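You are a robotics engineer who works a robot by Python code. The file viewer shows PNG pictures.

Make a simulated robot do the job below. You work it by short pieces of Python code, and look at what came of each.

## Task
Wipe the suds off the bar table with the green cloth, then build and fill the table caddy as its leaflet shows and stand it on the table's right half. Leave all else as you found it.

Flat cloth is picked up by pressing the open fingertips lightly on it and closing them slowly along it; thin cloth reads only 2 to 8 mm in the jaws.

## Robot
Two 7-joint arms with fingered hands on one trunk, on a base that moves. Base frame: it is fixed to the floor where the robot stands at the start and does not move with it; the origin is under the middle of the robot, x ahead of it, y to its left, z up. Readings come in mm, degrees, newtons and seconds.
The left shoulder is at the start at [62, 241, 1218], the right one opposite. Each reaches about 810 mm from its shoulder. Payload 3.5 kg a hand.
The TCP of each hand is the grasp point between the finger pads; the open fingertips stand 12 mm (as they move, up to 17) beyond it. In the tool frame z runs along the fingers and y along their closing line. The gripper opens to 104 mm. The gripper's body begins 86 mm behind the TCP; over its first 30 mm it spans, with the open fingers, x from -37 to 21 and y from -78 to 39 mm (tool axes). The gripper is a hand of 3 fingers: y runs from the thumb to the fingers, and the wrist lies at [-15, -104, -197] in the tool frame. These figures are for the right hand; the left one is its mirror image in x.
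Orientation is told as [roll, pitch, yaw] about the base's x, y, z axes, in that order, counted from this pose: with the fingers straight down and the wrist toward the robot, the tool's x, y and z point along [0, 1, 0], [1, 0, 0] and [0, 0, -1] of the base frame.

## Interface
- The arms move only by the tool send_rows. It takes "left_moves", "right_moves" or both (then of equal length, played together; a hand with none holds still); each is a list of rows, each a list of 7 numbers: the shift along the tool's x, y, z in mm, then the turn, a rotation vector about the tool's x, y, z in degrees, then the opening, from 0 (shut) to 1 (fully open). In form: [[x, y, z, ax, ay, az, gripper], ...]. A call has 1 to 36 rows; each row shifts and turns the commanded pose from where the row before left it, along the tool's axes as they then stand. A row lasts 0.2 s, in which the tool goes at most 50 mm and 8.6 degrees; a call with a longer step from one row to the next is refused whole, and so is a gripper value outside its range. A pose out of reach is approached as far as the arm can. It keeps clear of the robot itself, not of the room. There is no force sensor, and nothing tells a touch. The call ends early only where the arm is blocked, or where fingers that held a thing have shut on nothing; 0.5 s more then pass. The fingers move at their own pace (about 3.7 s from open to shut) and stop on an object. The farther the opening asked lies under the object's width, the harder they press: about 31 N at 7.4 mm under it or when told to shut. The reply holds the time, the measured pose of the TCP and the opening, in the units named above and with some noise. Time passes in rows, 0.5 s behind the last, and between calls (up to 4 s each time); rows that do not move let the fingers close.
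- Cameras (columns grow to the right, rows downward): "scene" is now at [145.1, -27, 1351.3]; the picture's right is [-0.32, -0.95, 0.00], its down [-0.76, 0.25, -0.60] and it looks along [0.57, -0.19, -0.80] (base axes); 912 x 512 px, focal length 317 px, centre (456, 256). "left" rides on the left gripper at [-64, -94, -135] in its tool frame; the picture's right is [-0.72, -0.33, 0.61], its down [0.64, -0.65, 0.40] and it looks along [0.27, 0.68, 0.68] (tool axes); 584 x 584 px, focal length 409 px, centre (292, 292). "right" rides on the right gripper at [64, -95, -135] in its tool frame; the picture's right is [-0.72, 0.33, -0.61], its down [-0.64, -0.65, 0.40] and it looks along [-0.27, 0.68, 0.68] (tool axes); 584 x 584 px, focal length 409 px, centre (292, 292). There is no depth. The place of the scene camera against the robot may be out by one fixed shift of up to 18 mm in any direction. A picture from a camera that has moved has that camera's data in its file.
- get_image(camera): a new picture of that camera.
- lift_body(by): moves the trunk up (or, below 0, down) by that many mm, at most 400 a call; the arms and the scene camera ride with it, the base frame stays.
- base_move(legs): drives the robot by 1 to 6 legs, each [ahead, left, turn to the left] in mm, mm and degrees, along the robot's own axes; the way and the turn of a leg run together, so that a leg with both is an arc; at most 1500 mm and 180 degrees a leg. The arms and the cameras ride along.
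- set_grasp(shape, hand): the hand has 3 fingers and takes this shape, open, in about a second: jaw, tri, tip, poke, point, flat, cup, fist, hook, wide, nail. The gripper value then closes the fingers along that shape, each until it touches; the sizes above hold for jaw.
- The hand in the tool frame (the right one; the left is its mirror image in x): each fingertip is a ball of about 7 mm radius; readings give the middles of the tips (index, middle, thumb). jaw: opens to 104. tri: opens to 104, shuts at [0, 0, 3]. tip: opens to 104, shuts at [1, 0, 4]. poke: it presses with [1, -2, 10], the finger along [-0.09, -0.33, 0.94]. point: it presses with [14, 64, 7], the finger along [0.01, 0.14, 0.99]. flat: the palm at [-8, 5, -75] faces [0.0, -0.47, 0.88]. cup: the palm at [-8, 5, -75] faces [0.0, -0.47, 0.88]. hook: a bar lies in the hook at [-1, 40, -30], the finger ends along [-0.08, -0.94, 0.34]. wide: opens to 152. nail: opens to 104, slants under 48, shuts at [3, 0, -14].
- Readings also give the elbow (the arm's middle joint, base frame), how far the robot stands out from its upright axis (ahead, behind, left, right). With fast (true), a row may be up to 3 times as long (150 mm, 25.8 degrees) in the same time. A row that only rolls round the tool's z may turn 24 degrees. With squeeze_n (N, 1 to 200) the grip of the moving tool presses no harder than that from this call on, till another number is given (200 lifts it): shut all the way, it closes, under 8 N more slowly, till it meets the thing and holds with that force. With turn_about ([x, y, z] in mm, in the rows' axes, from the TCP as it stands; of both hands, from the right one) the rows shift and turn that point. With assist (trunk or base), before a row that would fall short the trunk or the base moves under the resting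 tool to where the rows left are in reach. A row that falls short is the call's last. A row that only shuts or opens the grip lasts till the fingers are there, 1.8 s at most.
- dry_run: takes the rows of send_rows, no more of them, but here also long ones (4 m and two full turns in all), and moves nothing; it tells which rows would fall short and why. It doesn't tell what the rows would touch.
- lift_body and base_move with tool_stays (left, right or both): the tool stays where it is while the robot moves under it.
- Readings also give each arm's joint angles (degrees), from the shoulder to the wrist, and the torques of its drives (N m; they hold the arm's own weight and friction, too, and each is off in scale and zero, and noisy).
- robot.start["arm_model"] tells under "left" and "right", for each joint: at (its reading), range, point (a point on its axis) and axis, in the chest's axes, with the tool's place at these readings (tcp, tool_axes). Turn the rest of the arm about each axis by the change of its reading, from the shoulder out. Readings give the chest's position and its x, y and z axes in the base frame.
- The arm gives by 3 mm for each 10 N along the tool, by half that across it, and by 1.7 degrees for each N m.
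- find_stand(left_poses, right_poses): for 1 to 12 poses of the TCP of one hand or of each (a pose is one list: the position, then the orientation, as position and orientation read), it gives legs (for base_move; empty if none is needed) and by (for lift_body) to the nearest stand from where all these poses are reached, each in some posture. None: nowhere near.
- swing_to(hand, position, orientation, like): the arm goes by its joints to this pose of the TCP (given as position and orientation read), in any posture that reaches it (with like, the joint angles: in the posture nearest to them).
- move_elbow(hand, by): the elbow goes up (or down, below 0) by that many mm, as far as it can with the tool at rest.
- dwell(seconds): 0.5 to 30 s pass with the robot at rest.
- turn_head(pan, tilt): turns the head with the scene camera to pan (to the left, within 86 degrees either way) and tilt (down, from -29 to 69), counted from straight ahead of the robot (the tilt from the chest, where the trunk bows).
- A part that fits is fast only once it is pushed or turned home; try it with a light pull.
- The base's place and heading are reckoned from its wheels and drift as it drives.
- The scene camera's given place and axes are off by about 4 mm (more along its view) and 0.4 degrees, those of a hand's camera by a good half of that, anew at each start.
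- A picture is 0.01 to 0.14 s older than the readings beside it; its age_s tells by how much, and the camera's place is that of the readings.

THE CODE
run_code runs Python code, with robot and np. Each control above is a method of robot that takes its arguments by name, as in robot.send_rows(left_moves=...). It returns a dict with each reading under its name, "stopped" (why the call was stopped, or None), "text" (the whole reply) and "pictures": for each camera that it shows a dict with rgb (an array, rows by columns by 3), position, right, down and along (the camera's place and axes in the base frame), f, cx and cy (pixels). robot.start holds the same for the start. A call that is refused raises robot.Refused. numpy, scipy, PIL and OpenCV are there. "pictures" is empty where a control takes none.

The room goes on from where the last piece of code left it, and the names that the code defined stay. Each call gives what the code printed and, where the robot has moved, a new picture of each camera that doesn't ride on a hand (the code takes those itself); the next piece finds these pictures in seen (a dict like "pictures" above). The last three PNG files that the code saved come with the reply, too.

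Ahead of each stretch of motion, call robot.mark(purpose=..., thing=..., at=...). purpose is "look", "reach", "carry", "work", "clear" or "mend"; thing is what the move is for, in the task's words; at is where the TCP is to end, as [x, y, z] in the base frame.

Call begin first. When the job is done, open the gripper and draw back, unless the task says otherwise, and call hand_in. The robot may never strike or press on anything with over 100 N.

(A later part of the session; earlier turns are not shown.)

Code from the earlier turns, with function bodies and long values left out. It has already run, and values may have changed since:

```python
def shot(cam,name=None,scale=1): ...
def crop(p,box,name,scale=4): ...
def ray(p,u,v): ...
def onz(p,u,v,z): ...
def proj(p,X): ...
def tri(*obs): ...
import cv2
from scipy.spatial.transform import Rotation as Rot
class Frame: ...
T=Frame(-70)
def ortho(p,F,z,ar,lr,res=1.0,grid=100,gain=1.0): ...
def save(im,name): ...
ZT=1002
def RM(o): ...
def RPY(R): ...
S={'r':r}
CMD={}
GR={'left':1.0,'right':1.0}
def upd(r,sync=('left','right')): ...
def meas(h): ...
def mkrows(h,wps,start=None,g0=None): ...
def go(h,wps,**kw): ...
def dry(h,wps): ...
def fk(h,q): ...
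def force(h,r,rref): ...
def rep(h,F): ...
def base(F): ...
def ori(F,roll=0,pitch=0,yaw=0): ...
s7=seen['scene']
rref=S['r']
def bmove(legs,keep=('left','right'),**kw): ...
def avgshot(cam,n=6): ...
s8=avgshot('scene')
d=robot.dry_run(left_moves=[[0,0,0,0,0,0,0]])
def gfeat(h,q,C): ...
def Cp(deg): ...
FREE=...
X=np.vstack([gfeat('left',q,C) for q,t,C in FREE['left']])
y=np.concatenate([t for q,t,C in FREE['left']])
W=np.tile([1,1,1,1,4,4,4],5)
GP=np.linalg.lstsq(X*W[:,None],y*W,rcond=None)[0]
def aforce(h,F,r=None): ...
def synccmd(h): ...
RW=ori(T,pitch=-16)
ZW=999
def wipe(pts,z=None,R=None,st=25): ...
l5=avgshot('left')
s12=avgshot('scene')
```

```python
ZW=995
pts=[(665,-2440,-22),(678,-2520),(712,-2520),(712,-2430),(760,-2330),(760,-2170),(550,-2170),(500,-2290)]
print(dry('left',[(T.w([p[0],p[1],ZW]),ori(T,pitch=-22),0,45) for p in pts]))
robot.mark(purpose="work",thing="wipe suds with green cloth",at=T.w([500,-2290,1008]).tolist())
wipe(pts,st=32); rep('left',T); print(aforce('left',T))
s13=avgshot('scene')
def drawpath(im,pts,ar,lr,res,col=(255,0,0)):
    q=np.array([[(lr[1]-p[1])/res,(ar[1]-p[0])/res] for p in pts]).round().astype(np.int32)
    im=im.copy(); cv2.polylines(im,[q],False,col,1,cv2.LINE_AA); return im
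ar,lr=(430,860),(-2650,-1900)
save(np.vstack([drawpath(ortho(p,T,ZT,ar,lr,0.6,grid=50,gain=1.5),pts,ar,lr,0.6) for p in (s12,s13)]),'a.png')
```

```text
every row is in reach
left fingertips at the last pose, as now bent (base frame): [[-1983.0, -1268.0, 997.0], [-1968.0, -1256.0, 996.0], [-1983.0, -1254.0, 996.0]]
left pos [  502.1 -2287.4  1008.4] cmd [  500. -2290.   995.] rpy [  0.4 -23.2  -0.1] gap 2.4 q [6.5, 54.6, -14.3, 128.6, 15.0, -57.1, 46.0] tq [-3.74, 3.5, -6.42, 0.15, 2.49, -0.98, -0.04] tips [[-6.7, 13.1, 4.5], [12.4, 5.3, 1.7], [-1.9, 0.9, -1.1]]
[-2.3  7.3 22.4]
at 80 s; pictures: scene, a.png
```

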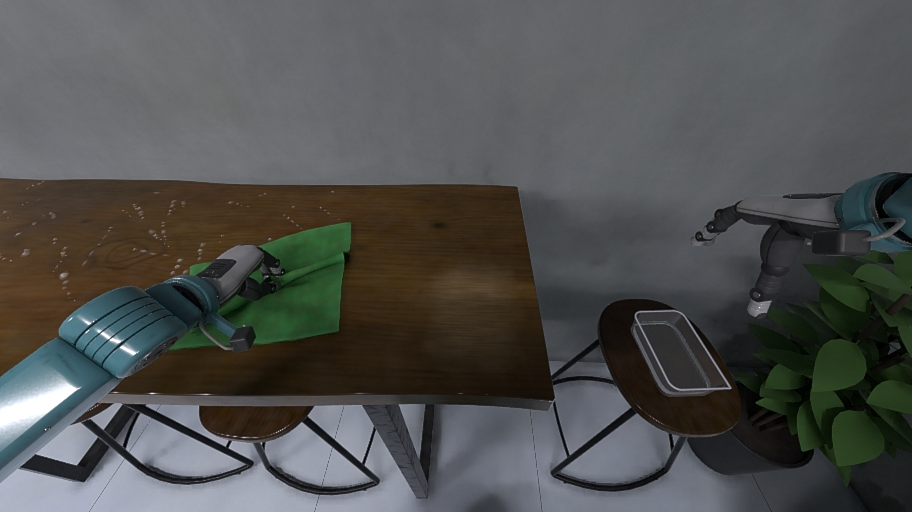

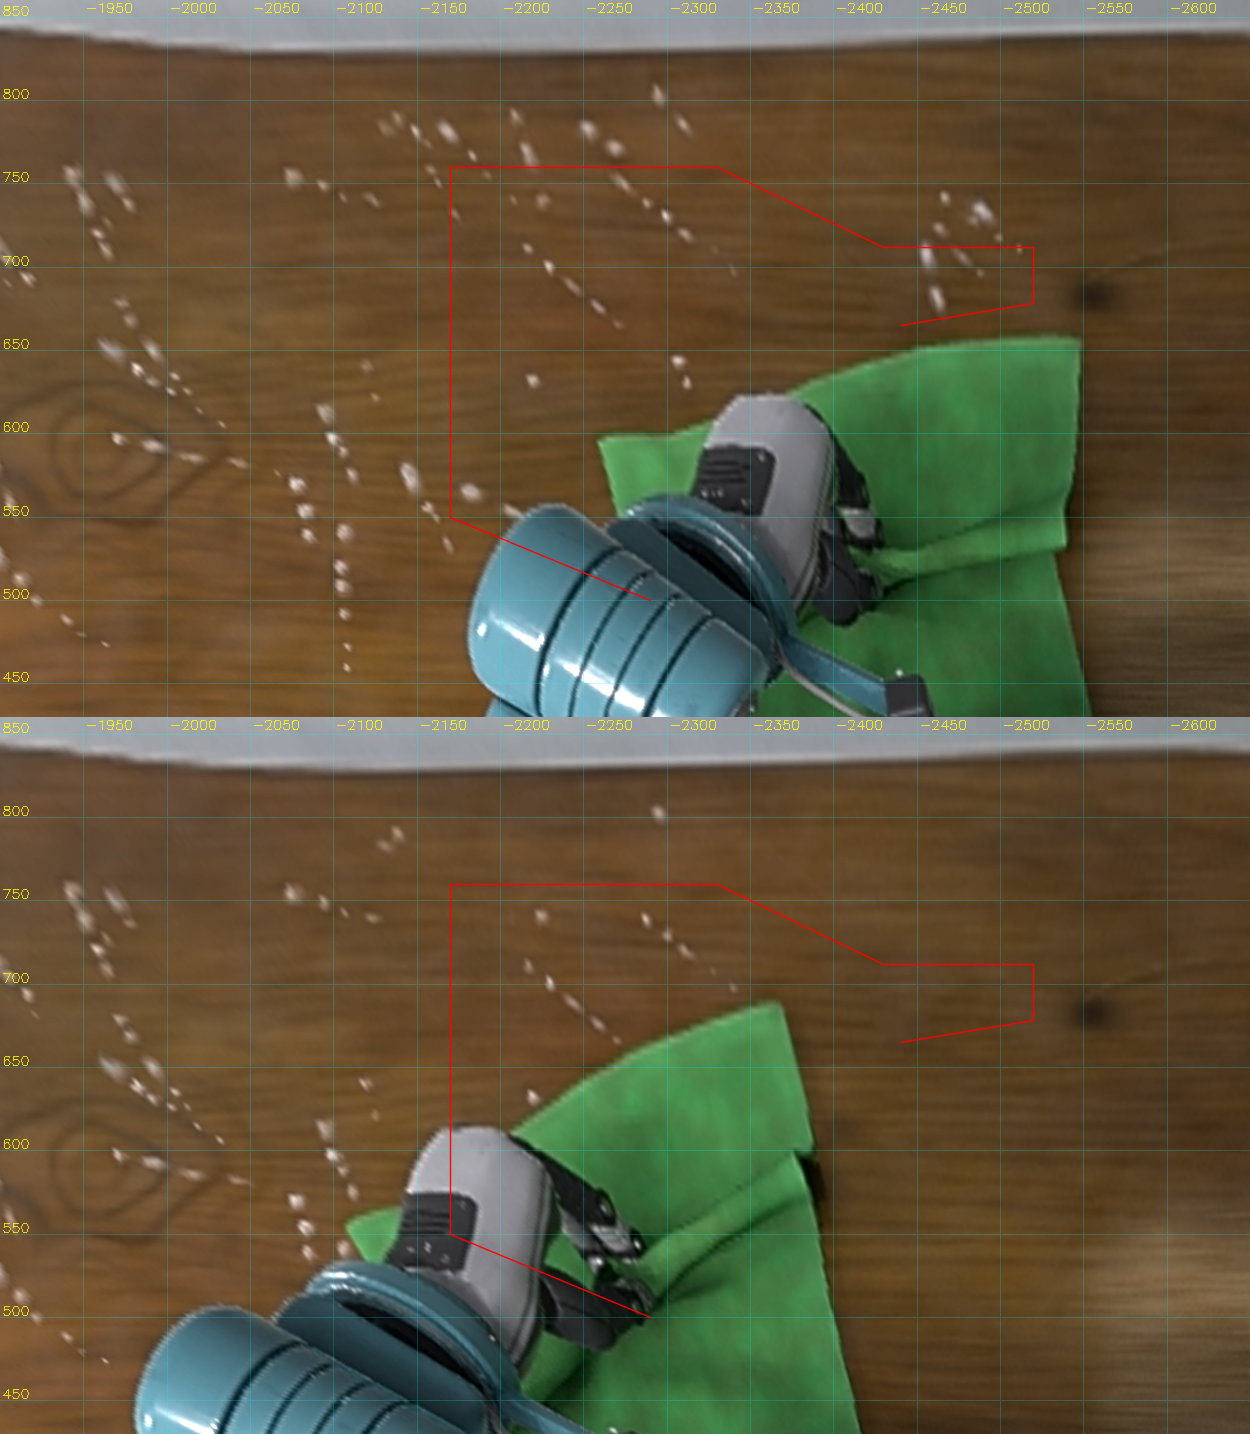

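```python
pts=[(600,-2310),(710,-2322),(787,-2292),(720,-2272),(650,-2262),(735,-2218),(620,-2214),(520,-2160)]
print(dry('left',[(T.w([p[0],p[1],ZW]),ori(T,pitch=-22),0,45) for p in pts]))
robot.mark(purpose="work",thing="wipe suds with green cloth",at=T.w([520,-2160,1008]).tolist())
wipe(pts,st=32); rep('left',T); print(aforce('left',T))
def base_to(F,a,l,hd=0,**kw):
    b=base(F); d=np.array([a-b[0],l-b[1]]); th=np.radians(hd-b[2]); h0=np.radians(b[2])+th/2
    c,s_=np.cos(h0),np.sin(h0); v=np.array([c*d[0]+s_*d[1],-s_*d[0]+c*d[1]])
    if abs(th)>1e-3: v*= (th/2)/np.sin(th/2)
    r=upd(robot.base_move(legs=[[float(v[0]),float(v[1]),float(hd-b[2])]],**kw)); print('base',base(F),r['clock']); return r
base_to(T,35,-2190,0,tool_stays='left')
print(T.l(synccmd('left'))); rep('left',T)
s14=avgshot('scene')
ar,lr=(380,880),(-2600,-1450)
save(np.vstack([ortho(p,T,ZT,ar,lr,0.75,grid=50,gain=1.5) for p in (s12,s14)]),'a.png')
```

```text
every row is in reach
left fingertips at the last pose, as now bent (base frame): [[-1853.0, -1243.0, 996.0], [-1839.0, -1230.0, 996.0], [-1854.0, -1229.0, 997.0]]
left pos [  524.8 -2164.1  1009.2] cmd [  520. -2160.   995.] rpy [  0.2 -23.1  -0.5] gap 2.4 q [-1.2, 72.4, -6.5, 110.4, 34.5, -31.1, 40.7] tq [-2.58, 7.49, -2.64, -1.05, 0.6, -1.54, -0.15] tips [[-6.1, 13.8, 5.0], [12.4, 5.3, 1.7], [-1.6, 1.6, -0.8]]
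[-5.9  0.9 20.6]
base [   33.  -2187.1     0.9] 94.4
[  522.3 -2154.6  1007.3]
left pos [  521.3 -2155.2  1007.7] cmd [  522.3 -2154.6  1007.3] rpy [ -0.1 -22.9   0.4] gap 2.4 q [29.7, 6.8, -50.0, 115.3, -21.3, -86.9, 47.5] tq [0.88, 1.79, 0.59, -1.7, 1.38, -1.32, -0.18] tips [[-6.1, 13.8, 5.0], [11.8, 6.4, 0.8], [-3.4, 3.0, -1.4]]
at 94 s; pictures: scene, a.png
```

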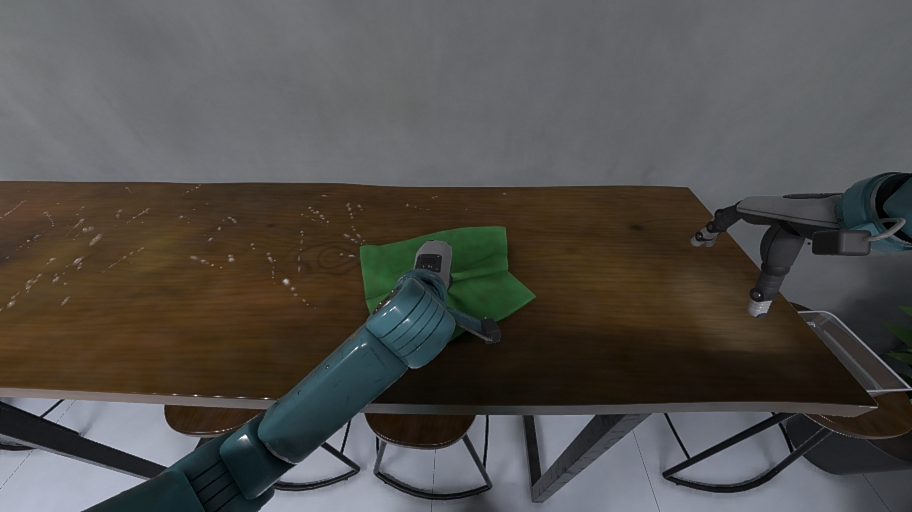

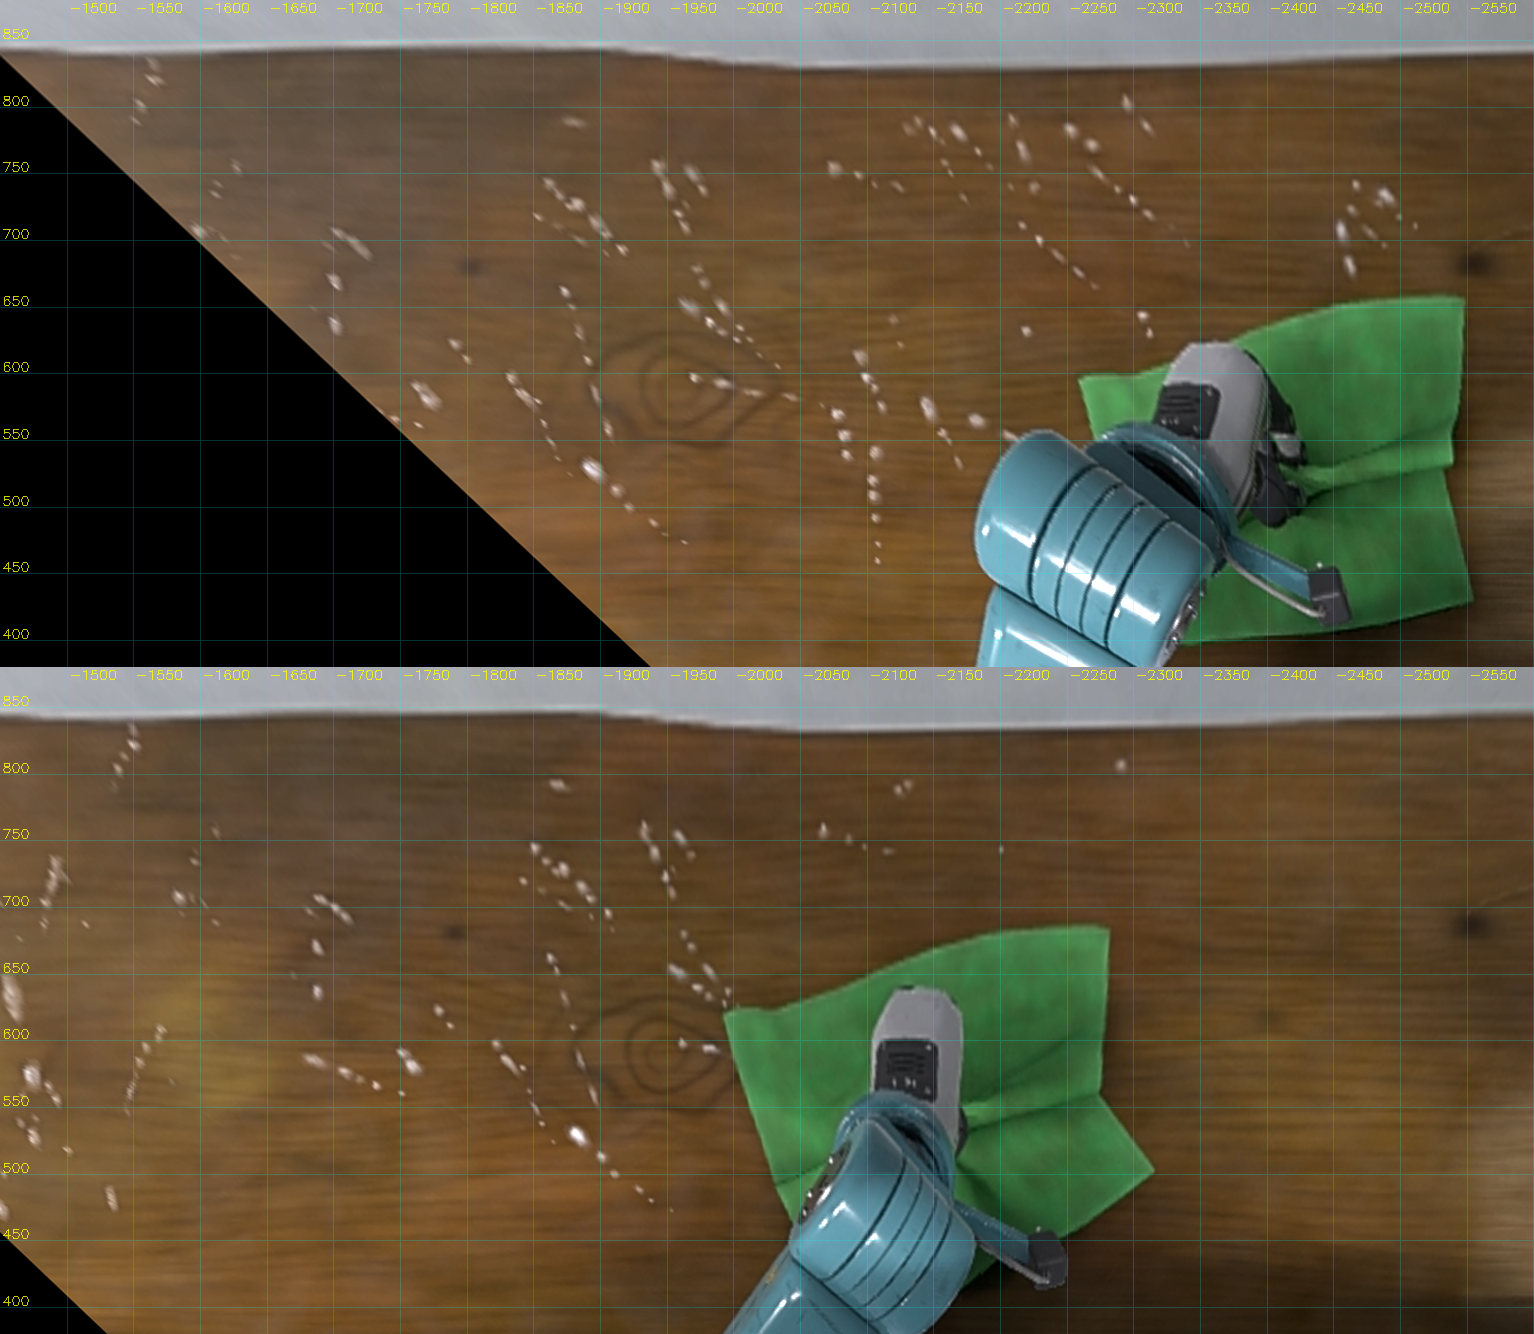

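```python
def wz(pts,pitch=-22,st=32,check=True,yaw=0):
    """pts: where the middle of the wiped zone is to pass (scene-map coordinates)"""
    P=[T.l(CMD['left'][0])[:2]]+[np.array([p[0]-10,p[1]+5.]) for p in pts]; w=[]
    for i in range(1,len(P)):
        pt=pts[i-1]; R=ori(T,pitch=pt[2] if len(pt)>2 else pitch,yaw=pt[3] if len(pt)>3 else yaw)
        u=P[i]-P[i-1]; L=np.linalg.norm(u); sharp=False
        if i<len(P)-1:
            v=P[i+1]-P[i]; sharp=u@v/(L*np.linalg.norm(v)+1e-9)<0.0
        if sharp and L>25:
            w.append((T.w([*(P[i]-u/L*6),ZW]),R,0,st))
        w.append((T.w([*P[i],ZW]),R,0,st))
    rows,_,_=mkrows('left',w)
    if check:
        p,R=CMD['left']; rr=[]
        for q in w:
            rr.append([*map(float,R.T@(q[0]-p)),*map(float,np.degrees(Rot.from_matrix(R.T@q[1]).as_rotvec())),0]); p,R=q[0],q[1]
        t=robot.dry_run(left_moves=rr[:36])['text']
        if not t.startswith('every row'): print(t); raise Exception('reach')
    r=go('left',w); print('f',aforce('left',T),T.l(r['left_position']),r['left_finger_gap']); return r
robot.mark(purpose="work",thing="wipe suds with green cloth",at=T.w([795,-2310,1008]).tolist())
wz([(545,-2153),(585,-2135),(650,-2112),(790,-2110,-26,-10)])
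upd(robot.base_move(legs=[[14,-215,0]])); print(base(T),T.l(synccmd('left')),aforce('left',T))
c=T.l(CMD['left'][0])
robot.mark(purpose="work",thing="wipe suds with green cloth",at=T.w([575,-1675,1008]).tolist())
wz([(c[0]-5,c[1]-5,-25,-10),(745,c[1]+10,-22,-5),(745,-2150)])
upd(robot.base_move(legs=[[3,115,-0.9]])); print(base(T),T.l(synccmd('left')),aforce('left',T))
```

```text
f [-15.4   3.2  19.9] [  780.  -2108.1  1007.8] 2.4
[   49.8 -2397.7     0.4] [  800.7 -2327.4  1006.8] [-9.8  3.2 19.8]
f [-8.2 -2.2 17.5] [  736.8 -2150.   1008.6] 2.4
[   53.8 -2288.3    -0.1] [  745.1 -2038.4  1006.9] [-6.6  3.2 19.4]
at 103 s; pictures: scene
```

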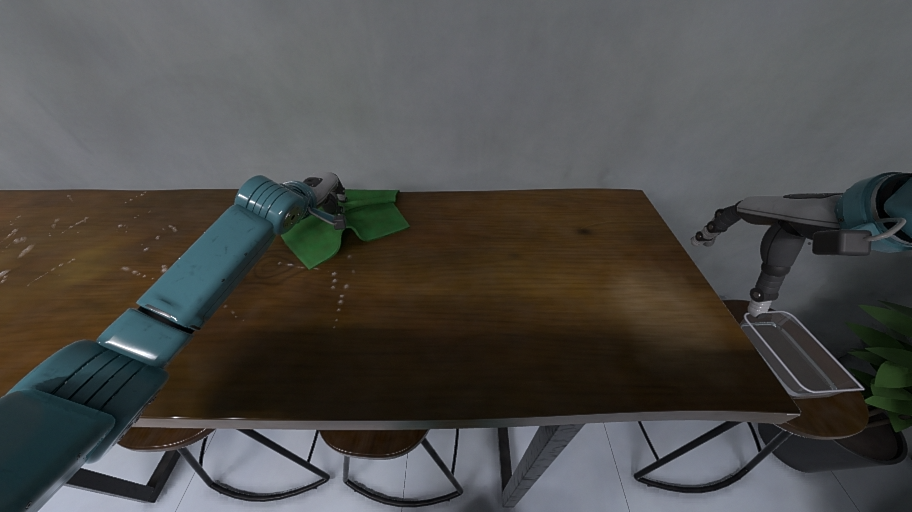

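```python
s15=avgshot('scene')
ar,lr=(300,880),(-2780,-1550)
save(np.vstack([ortho(p,T,ZT,ar,lr,0.8,grid=50,gain=1.6) for p in (s14,s15)]),'a.png')
```

```text
at 103 s; pictures: a.png
```

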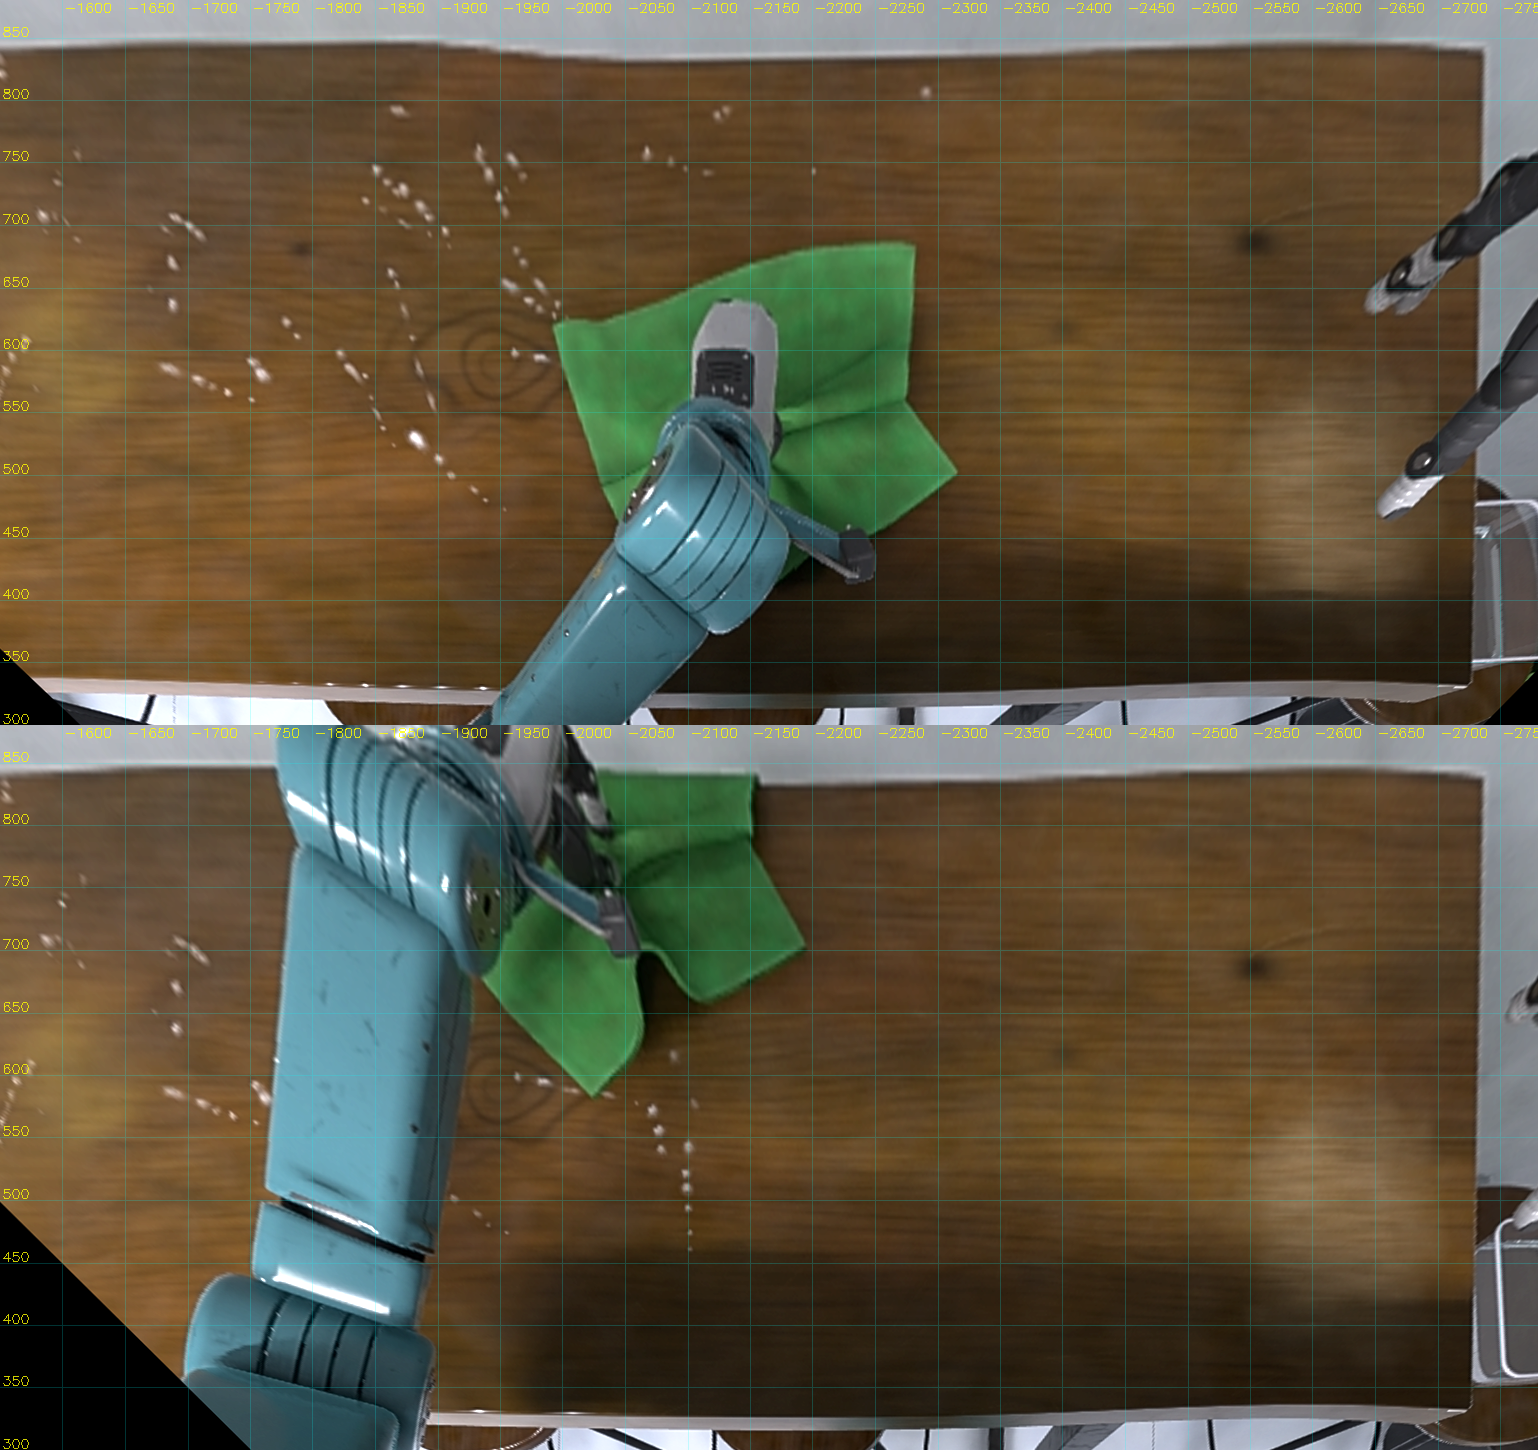

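```python
robot.mark(purpose="work",thing="wipe suds with green cloth",at=T.w([560,-1745,1008]).tolist())
wz([(745,-2048,-22,-3),(620,-2090),(440,-2102),(560,-2070),(585,-2030),(600,-1940),(605,-2035),(668,-1962),(765,-1950,-24,5),(795,-1850,-25,10),(725,-1838,-22,5),(690,-1925),(668,-1858),(555,-1895),(462,-1968),(525,-1868),(597,-1822),(628,-1775),(555,-1752)])
base_to(T,52,-1790,0,tool_stays='left')
print(T.l(synccmd('left'))); rep('left',T)
s16=avgshot('scene')
ar,lr=(380,880),(-2200,-900)
save(np.vstack([ortho(p,T,ZT,ar,lr,0.85,grid=50,gain=1.5) for p in (s7,s16)]),'a.png')
```

```text
left hand would fall short: row 3, 4 (row 3: joint 4 at its end (1 is at the shoulder); short by 23.0 mm and 0.0 degrees; another posture of the arm reaches the last pose; with assist the robot looks for a place from which the rows are in reach)
left fingertips at the last pose, as now bent (base frame): [[-1456.0, -1126.0, 996.0], [-1443.0, -1110.0, 997.0], [-1458.0, -1113.0, 998.0]]
Traceback (most recent call last):
  File "code24", line 3, in <module>
    wz([(745,-2048,-22,-3),(620,-2090),(440,-2102),(560,-2070),(585,-2030),(600,-1940),(605,-2035),(668,-1962),(765,-1950,-24,5),(795,-1850,-25,10),(725,-1838,-22,5),(690,-1925),(668,-1858),(555,-1895),(462,-1968),(525,-1868),(597,-1822),(628,-1775),(555,-1752)])
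    ~~^^^^^^^^^^^^^^^^^^^^^^^^^^^^^^^^^^^^^^^^^^^^^^^^^^^^^^^^^^^^^^^^^^^^^^^^^^^^^^^^^^^^^^^^^^^^^^^^^^^^^^^^^^^^^^^^^^^^^^^^^^^^^^^^^^^^^^^^^^^^^^^^^^^^^^^^^^^^^^^^^^^^^^^^^^^^^^^^^^^^^^^^^^^^^^^^^^^^^^^^^^^^^^^^^^^^^^^^^^^^^^^^^^^^^^^^^^^^^^^^^^^^^^^^^^^^^^^^^
  File "code22", line 19, in wz
    if not t.startswith('every row'): print(t); raise Exception('reach')
                                                ^^^^^^^^^^^^^^^^^^^^^^^^
Exception: reach
at 103 s; pictures: scene
```

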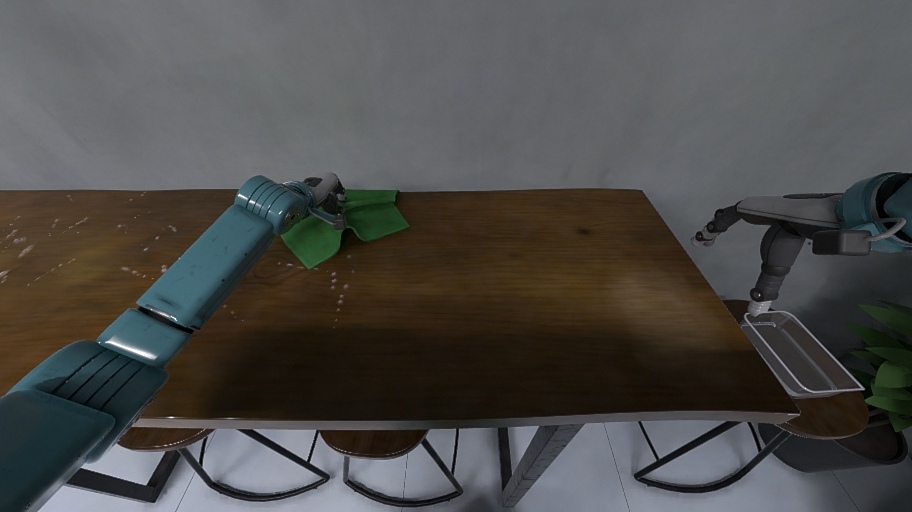

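```python
robot.mark(purpose="work",thing="wipe suds with green cloth",at=T.w([560,-1745,1008]).tolist())
wz([(745,-2048,-22,-3),(620,-2090,-22,5),(444,-2102,-17,22),(560,-2070,-22,8),(585,-2030,-22,4),(600,-1940),(605,-2035),(668,-1962),(765,-1950,-24,5),(795,-1850,-25,10),(725,-1838,-22,5),(690,-1925),(668,-1858),(555,-1895,-20,-8),(462,-1965,-17,-18),(525,-1868,-20,-8),(597,-1822),(628,-1775),(555,-1752)])
base_to(T,52,-1790,0,tool_stays='left')
print(T.l(synccmd('left'))); rep('left',T)
s16=avgshot('scene')
ar,lr=(380,880),(-2200,-900)
save(np.vstack([ortho(p,T,ZT,ar,lr,0.85,grid=50,gain=1.5) for p in (s7,s16)]),'a.png')
```

```text
f [ 1.7  1.6 15.5] [  550.6 -1749.1  1007.1] 2.3
base [   55.  -1783.7     0.1] 129.2
[  551.1 -1742.5  1007.3]
left pos [  549.9 -1742.2  1006.2] cmd [  551.1 -1742.5  1007.3] rpy [ -0.2 -23.    0.1] gap 2.6 q [37.3, 14.6, -56.9, 116.0, -14.9, -89.1, 57.2] tq [0.66, 2.0, -1.46, -1.96, 2.11, -1.59, -0.19] tips [[-6.0, 16.2, 5.9], [11.2, 2.7, -0.5], [-5.4, 3.7, -0.4]]
at 129 s; pictures: scene, a.png
```

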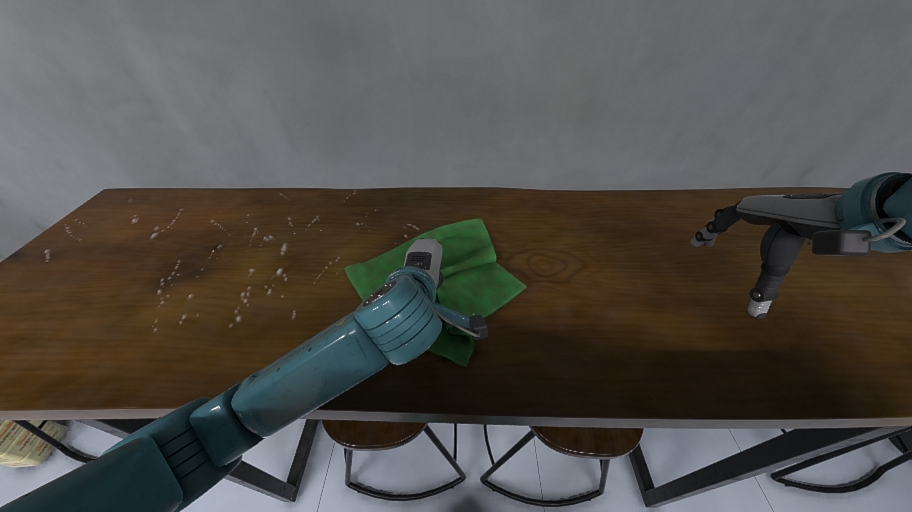

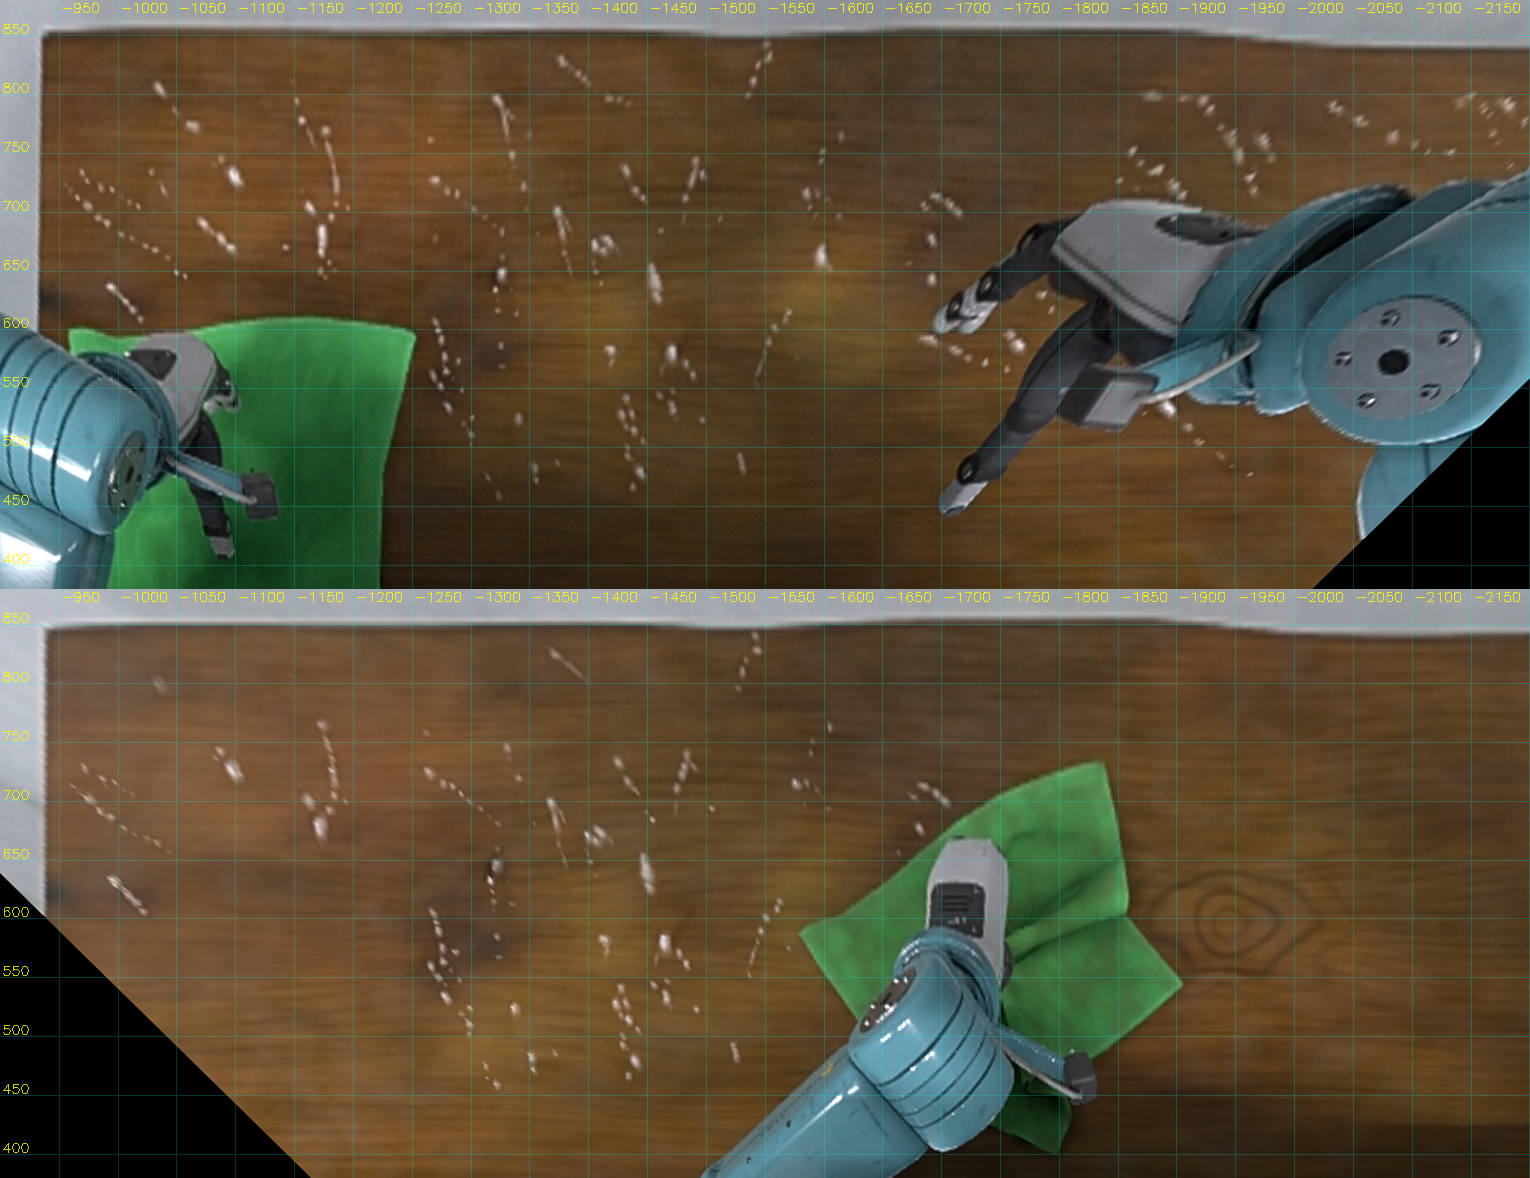

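```python
ZW=994
robot.mark(purpose="work",thing="wipe suds with green cloth",at=T.w([440,-1315,1008]).tolist())
wz([(565,-1737),(590,-1672),(660,-1675),(700,-1703),(718,-1675),(700,-1590),(765,-1595,-24),(827,-1572,-26),(827,-1515,-26),(785,-1527,-24),(695,-1498),(620,-1562),(565,-1555,-20,-5),(470,-1520,-17,-15),(535,-1472,-20,-8),(640,-1453),(748,-1482),(738,-1428),(665,-1412)])
wz([(580,-1415,-21,-5),(452,-1440,-17,-20),(478,-1360,-17,-18),(525,-1342,-20,-10),(645,-1376),(700,-1370),(800,-1412,-26,8),(818,-1348,-27,14),(745,-1332,-24,8),(590,-1327),(500,-1300,-19,-10),(448,-1325,-17,-15)])
base_to(T,50,-1370,0,tool_stays='left')
print(T.l(synccmd('left'))); rep('left',T)
s17=avgshot('scene')
ar,lr=(300,880),(-2200,-900)
save(np.vstack([ortho(p,T,ZT,ar,lr,0.85,grid=50,gain=1.5) for p in (s7,s17)]),'a.png')
```

```text
f [-1.6  1.2 20.3] [  658.9 -1408.9  1007.7] 2.9
f [-12.1   7.2  33.4] [  441.6 -1318.7  1007.7] 2.3
base [   53.9 -1593.5     0.1] 155.8
[  440.6 -1316.5  1007.6]
left pos [  439.2 -1317.4  1008.5] cmd [  440.6 -1316.5  1007.6] rpy [  0.3 -19.1 -14.9] gap 2.4 q [-16.9, 46.2, 8.1, 143.0, 31.6, -57.7, 20.7] tq [-6.84, 5.65, -5.12, -4.19, 0.89, -2.94, -0.29] tips [[-6.3, 18.1, 6.4], [10.7, -0.1, -1.2], [-7.2, 5.9, -1.4]]
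at 156 s; pictures: scene, a.png
```

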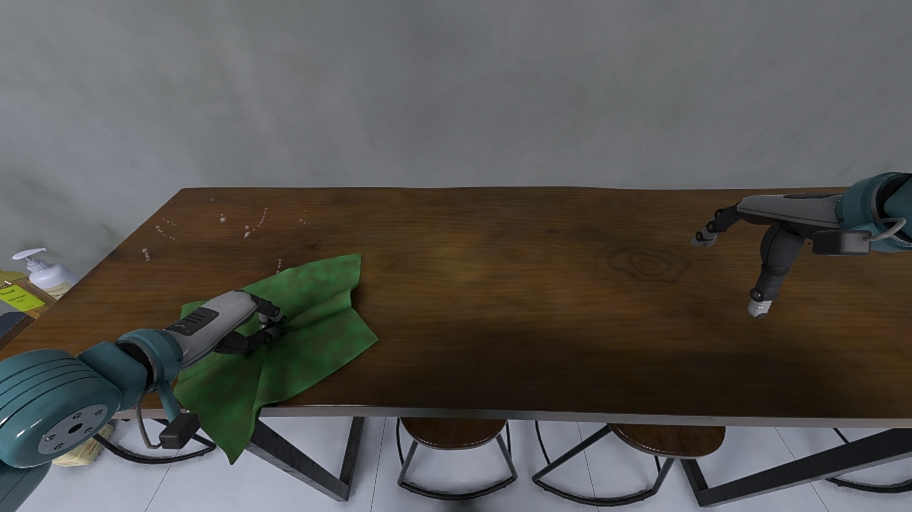

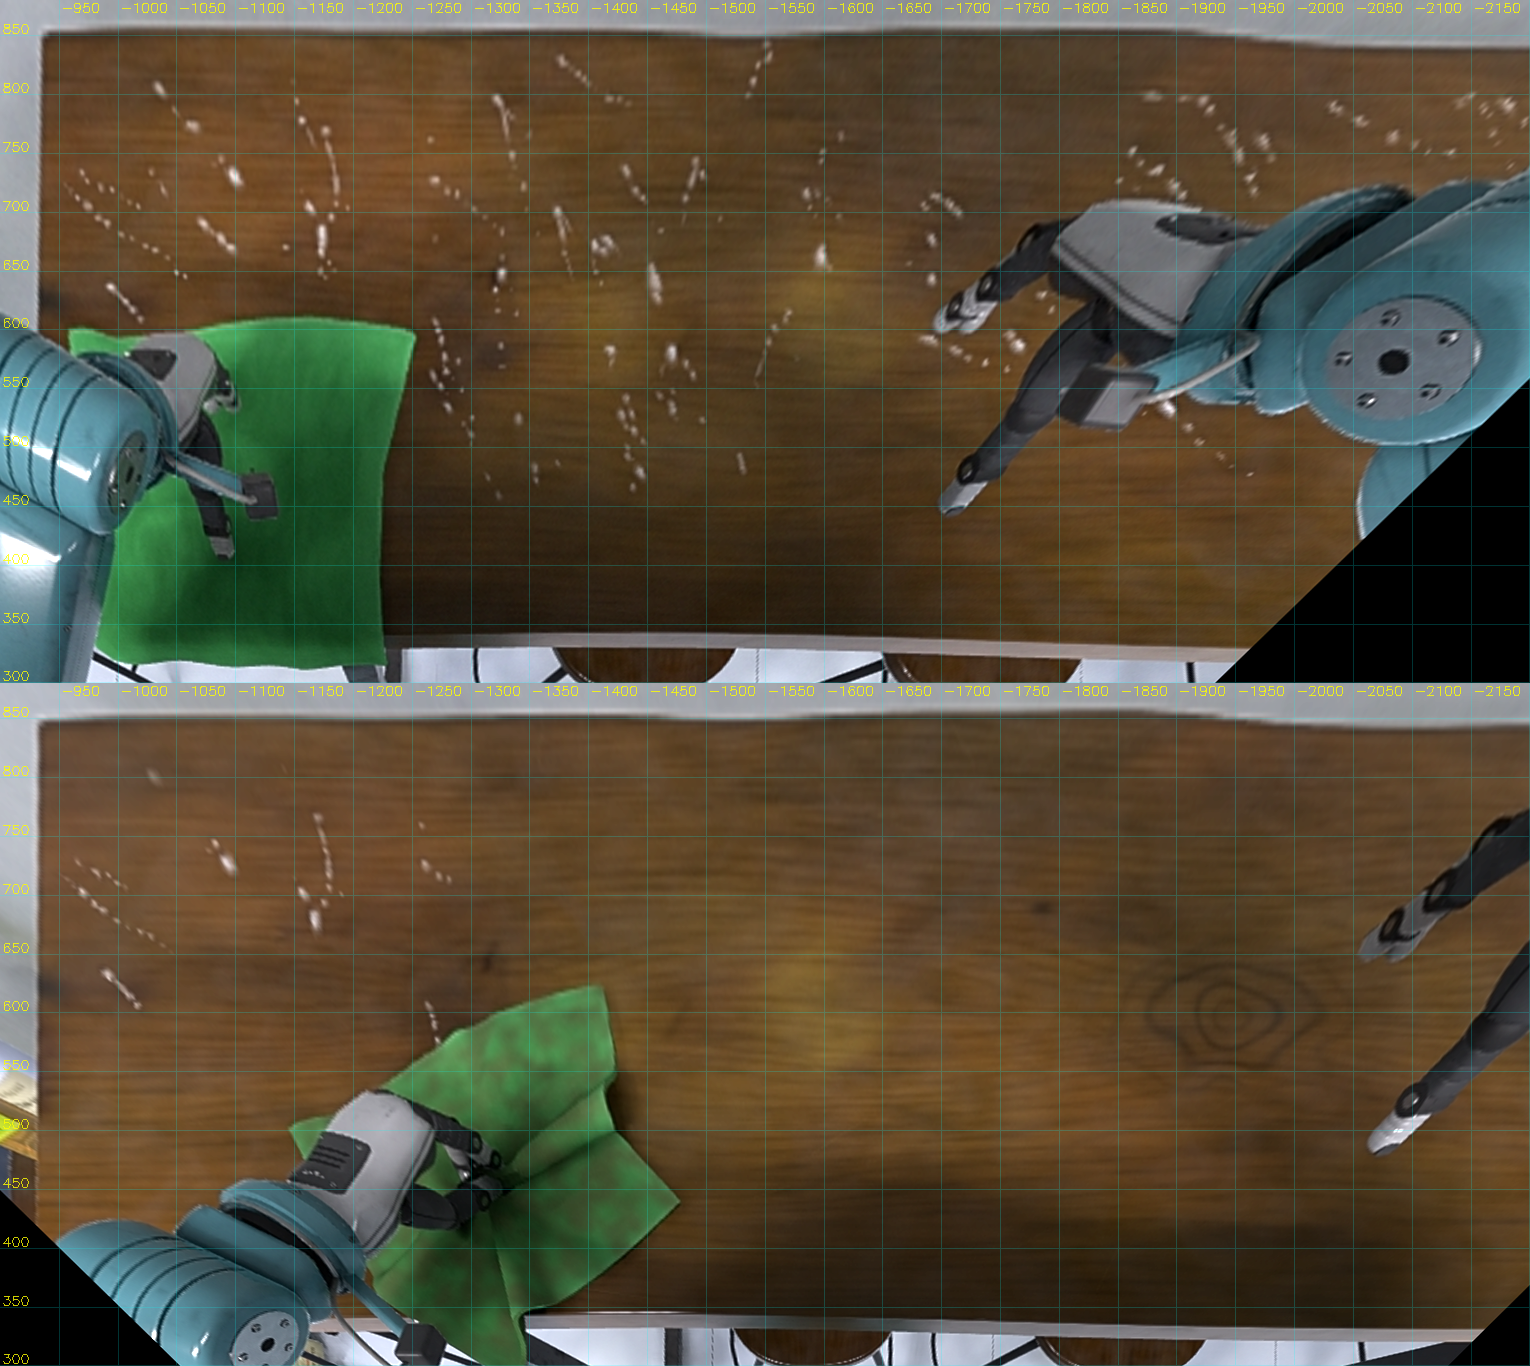

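```python
ZW=996
robot.mark(purpose="work",thing="wipe suds with green cloth",at=T.w([590,-1020,1008]).tolist())
wz([(465,-1312,-18,-13),(505,-1290,-19,-10),(560,-1268,-21,-5),(610,-1265)])
ZW=994.5
wz([(700,-1280),(768,-1255),(770,-1170),(660,-1172)])
base_to(T,45,-1340,0,tool_stays='left'); synccmd('left')
wz([(680,-1155),(725,-1095),(808,-1022,-26),(725,-968),(690,-978),(652,-1048),(645,-978),(592,-1028)])
ZW=1004
robot.mark(purpose="carry",thing="green cloth back to its place",at=T.w([465,-1098,1008]).tolist())
wz([(540,-1060,-15,-10),(480,-1103,-6,-22)],st=22)
rep('left',T)
s18=avgshot('scene'); l5=shot('left','l.png',1.5)
ar,lr=(280,880),(-2200,-900)
save(np.vstack([ortho(p,T,ZT,ar,lr,0.85,grid=50,gain=1.5) for p in (s7,s18)]),'a.png')
```

```text
f [-10.    1.2  18.2] [  598.7 -1260.1  1008.1] 2.4
f [-5.7  1.8 21.4] [  653.5 -1167.8  1006.4] 2.4
base [   46.6 -1343.7    -0.2] 166.7
f [-3.4  6.9 21.8] [  584.  -1020.3  1006.9] 2.4
f [ 1.5  5.3 17.8] [  472.2 -1095.6  1012.6] 1.4
left pos [  472.2 -1095.6  1012.6] cmd [  470. -1098.  1004.] rpy [  0.1  -7.4 -21.4] gap 1.4 q [14.0, 47.6, -11.7, 132.5, 42.4, -75.6, 19.2] tq [-0.15, 4.44, -3.22, 0.52, 1.54, -1.28, -0.09] tips [[-5.2, 17.9, 6.0], [10.2, -0.5, -0.1], [-5.5, 4.7, -1.8]]
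at 174 s; pictures: scene, l.png, a.png
```

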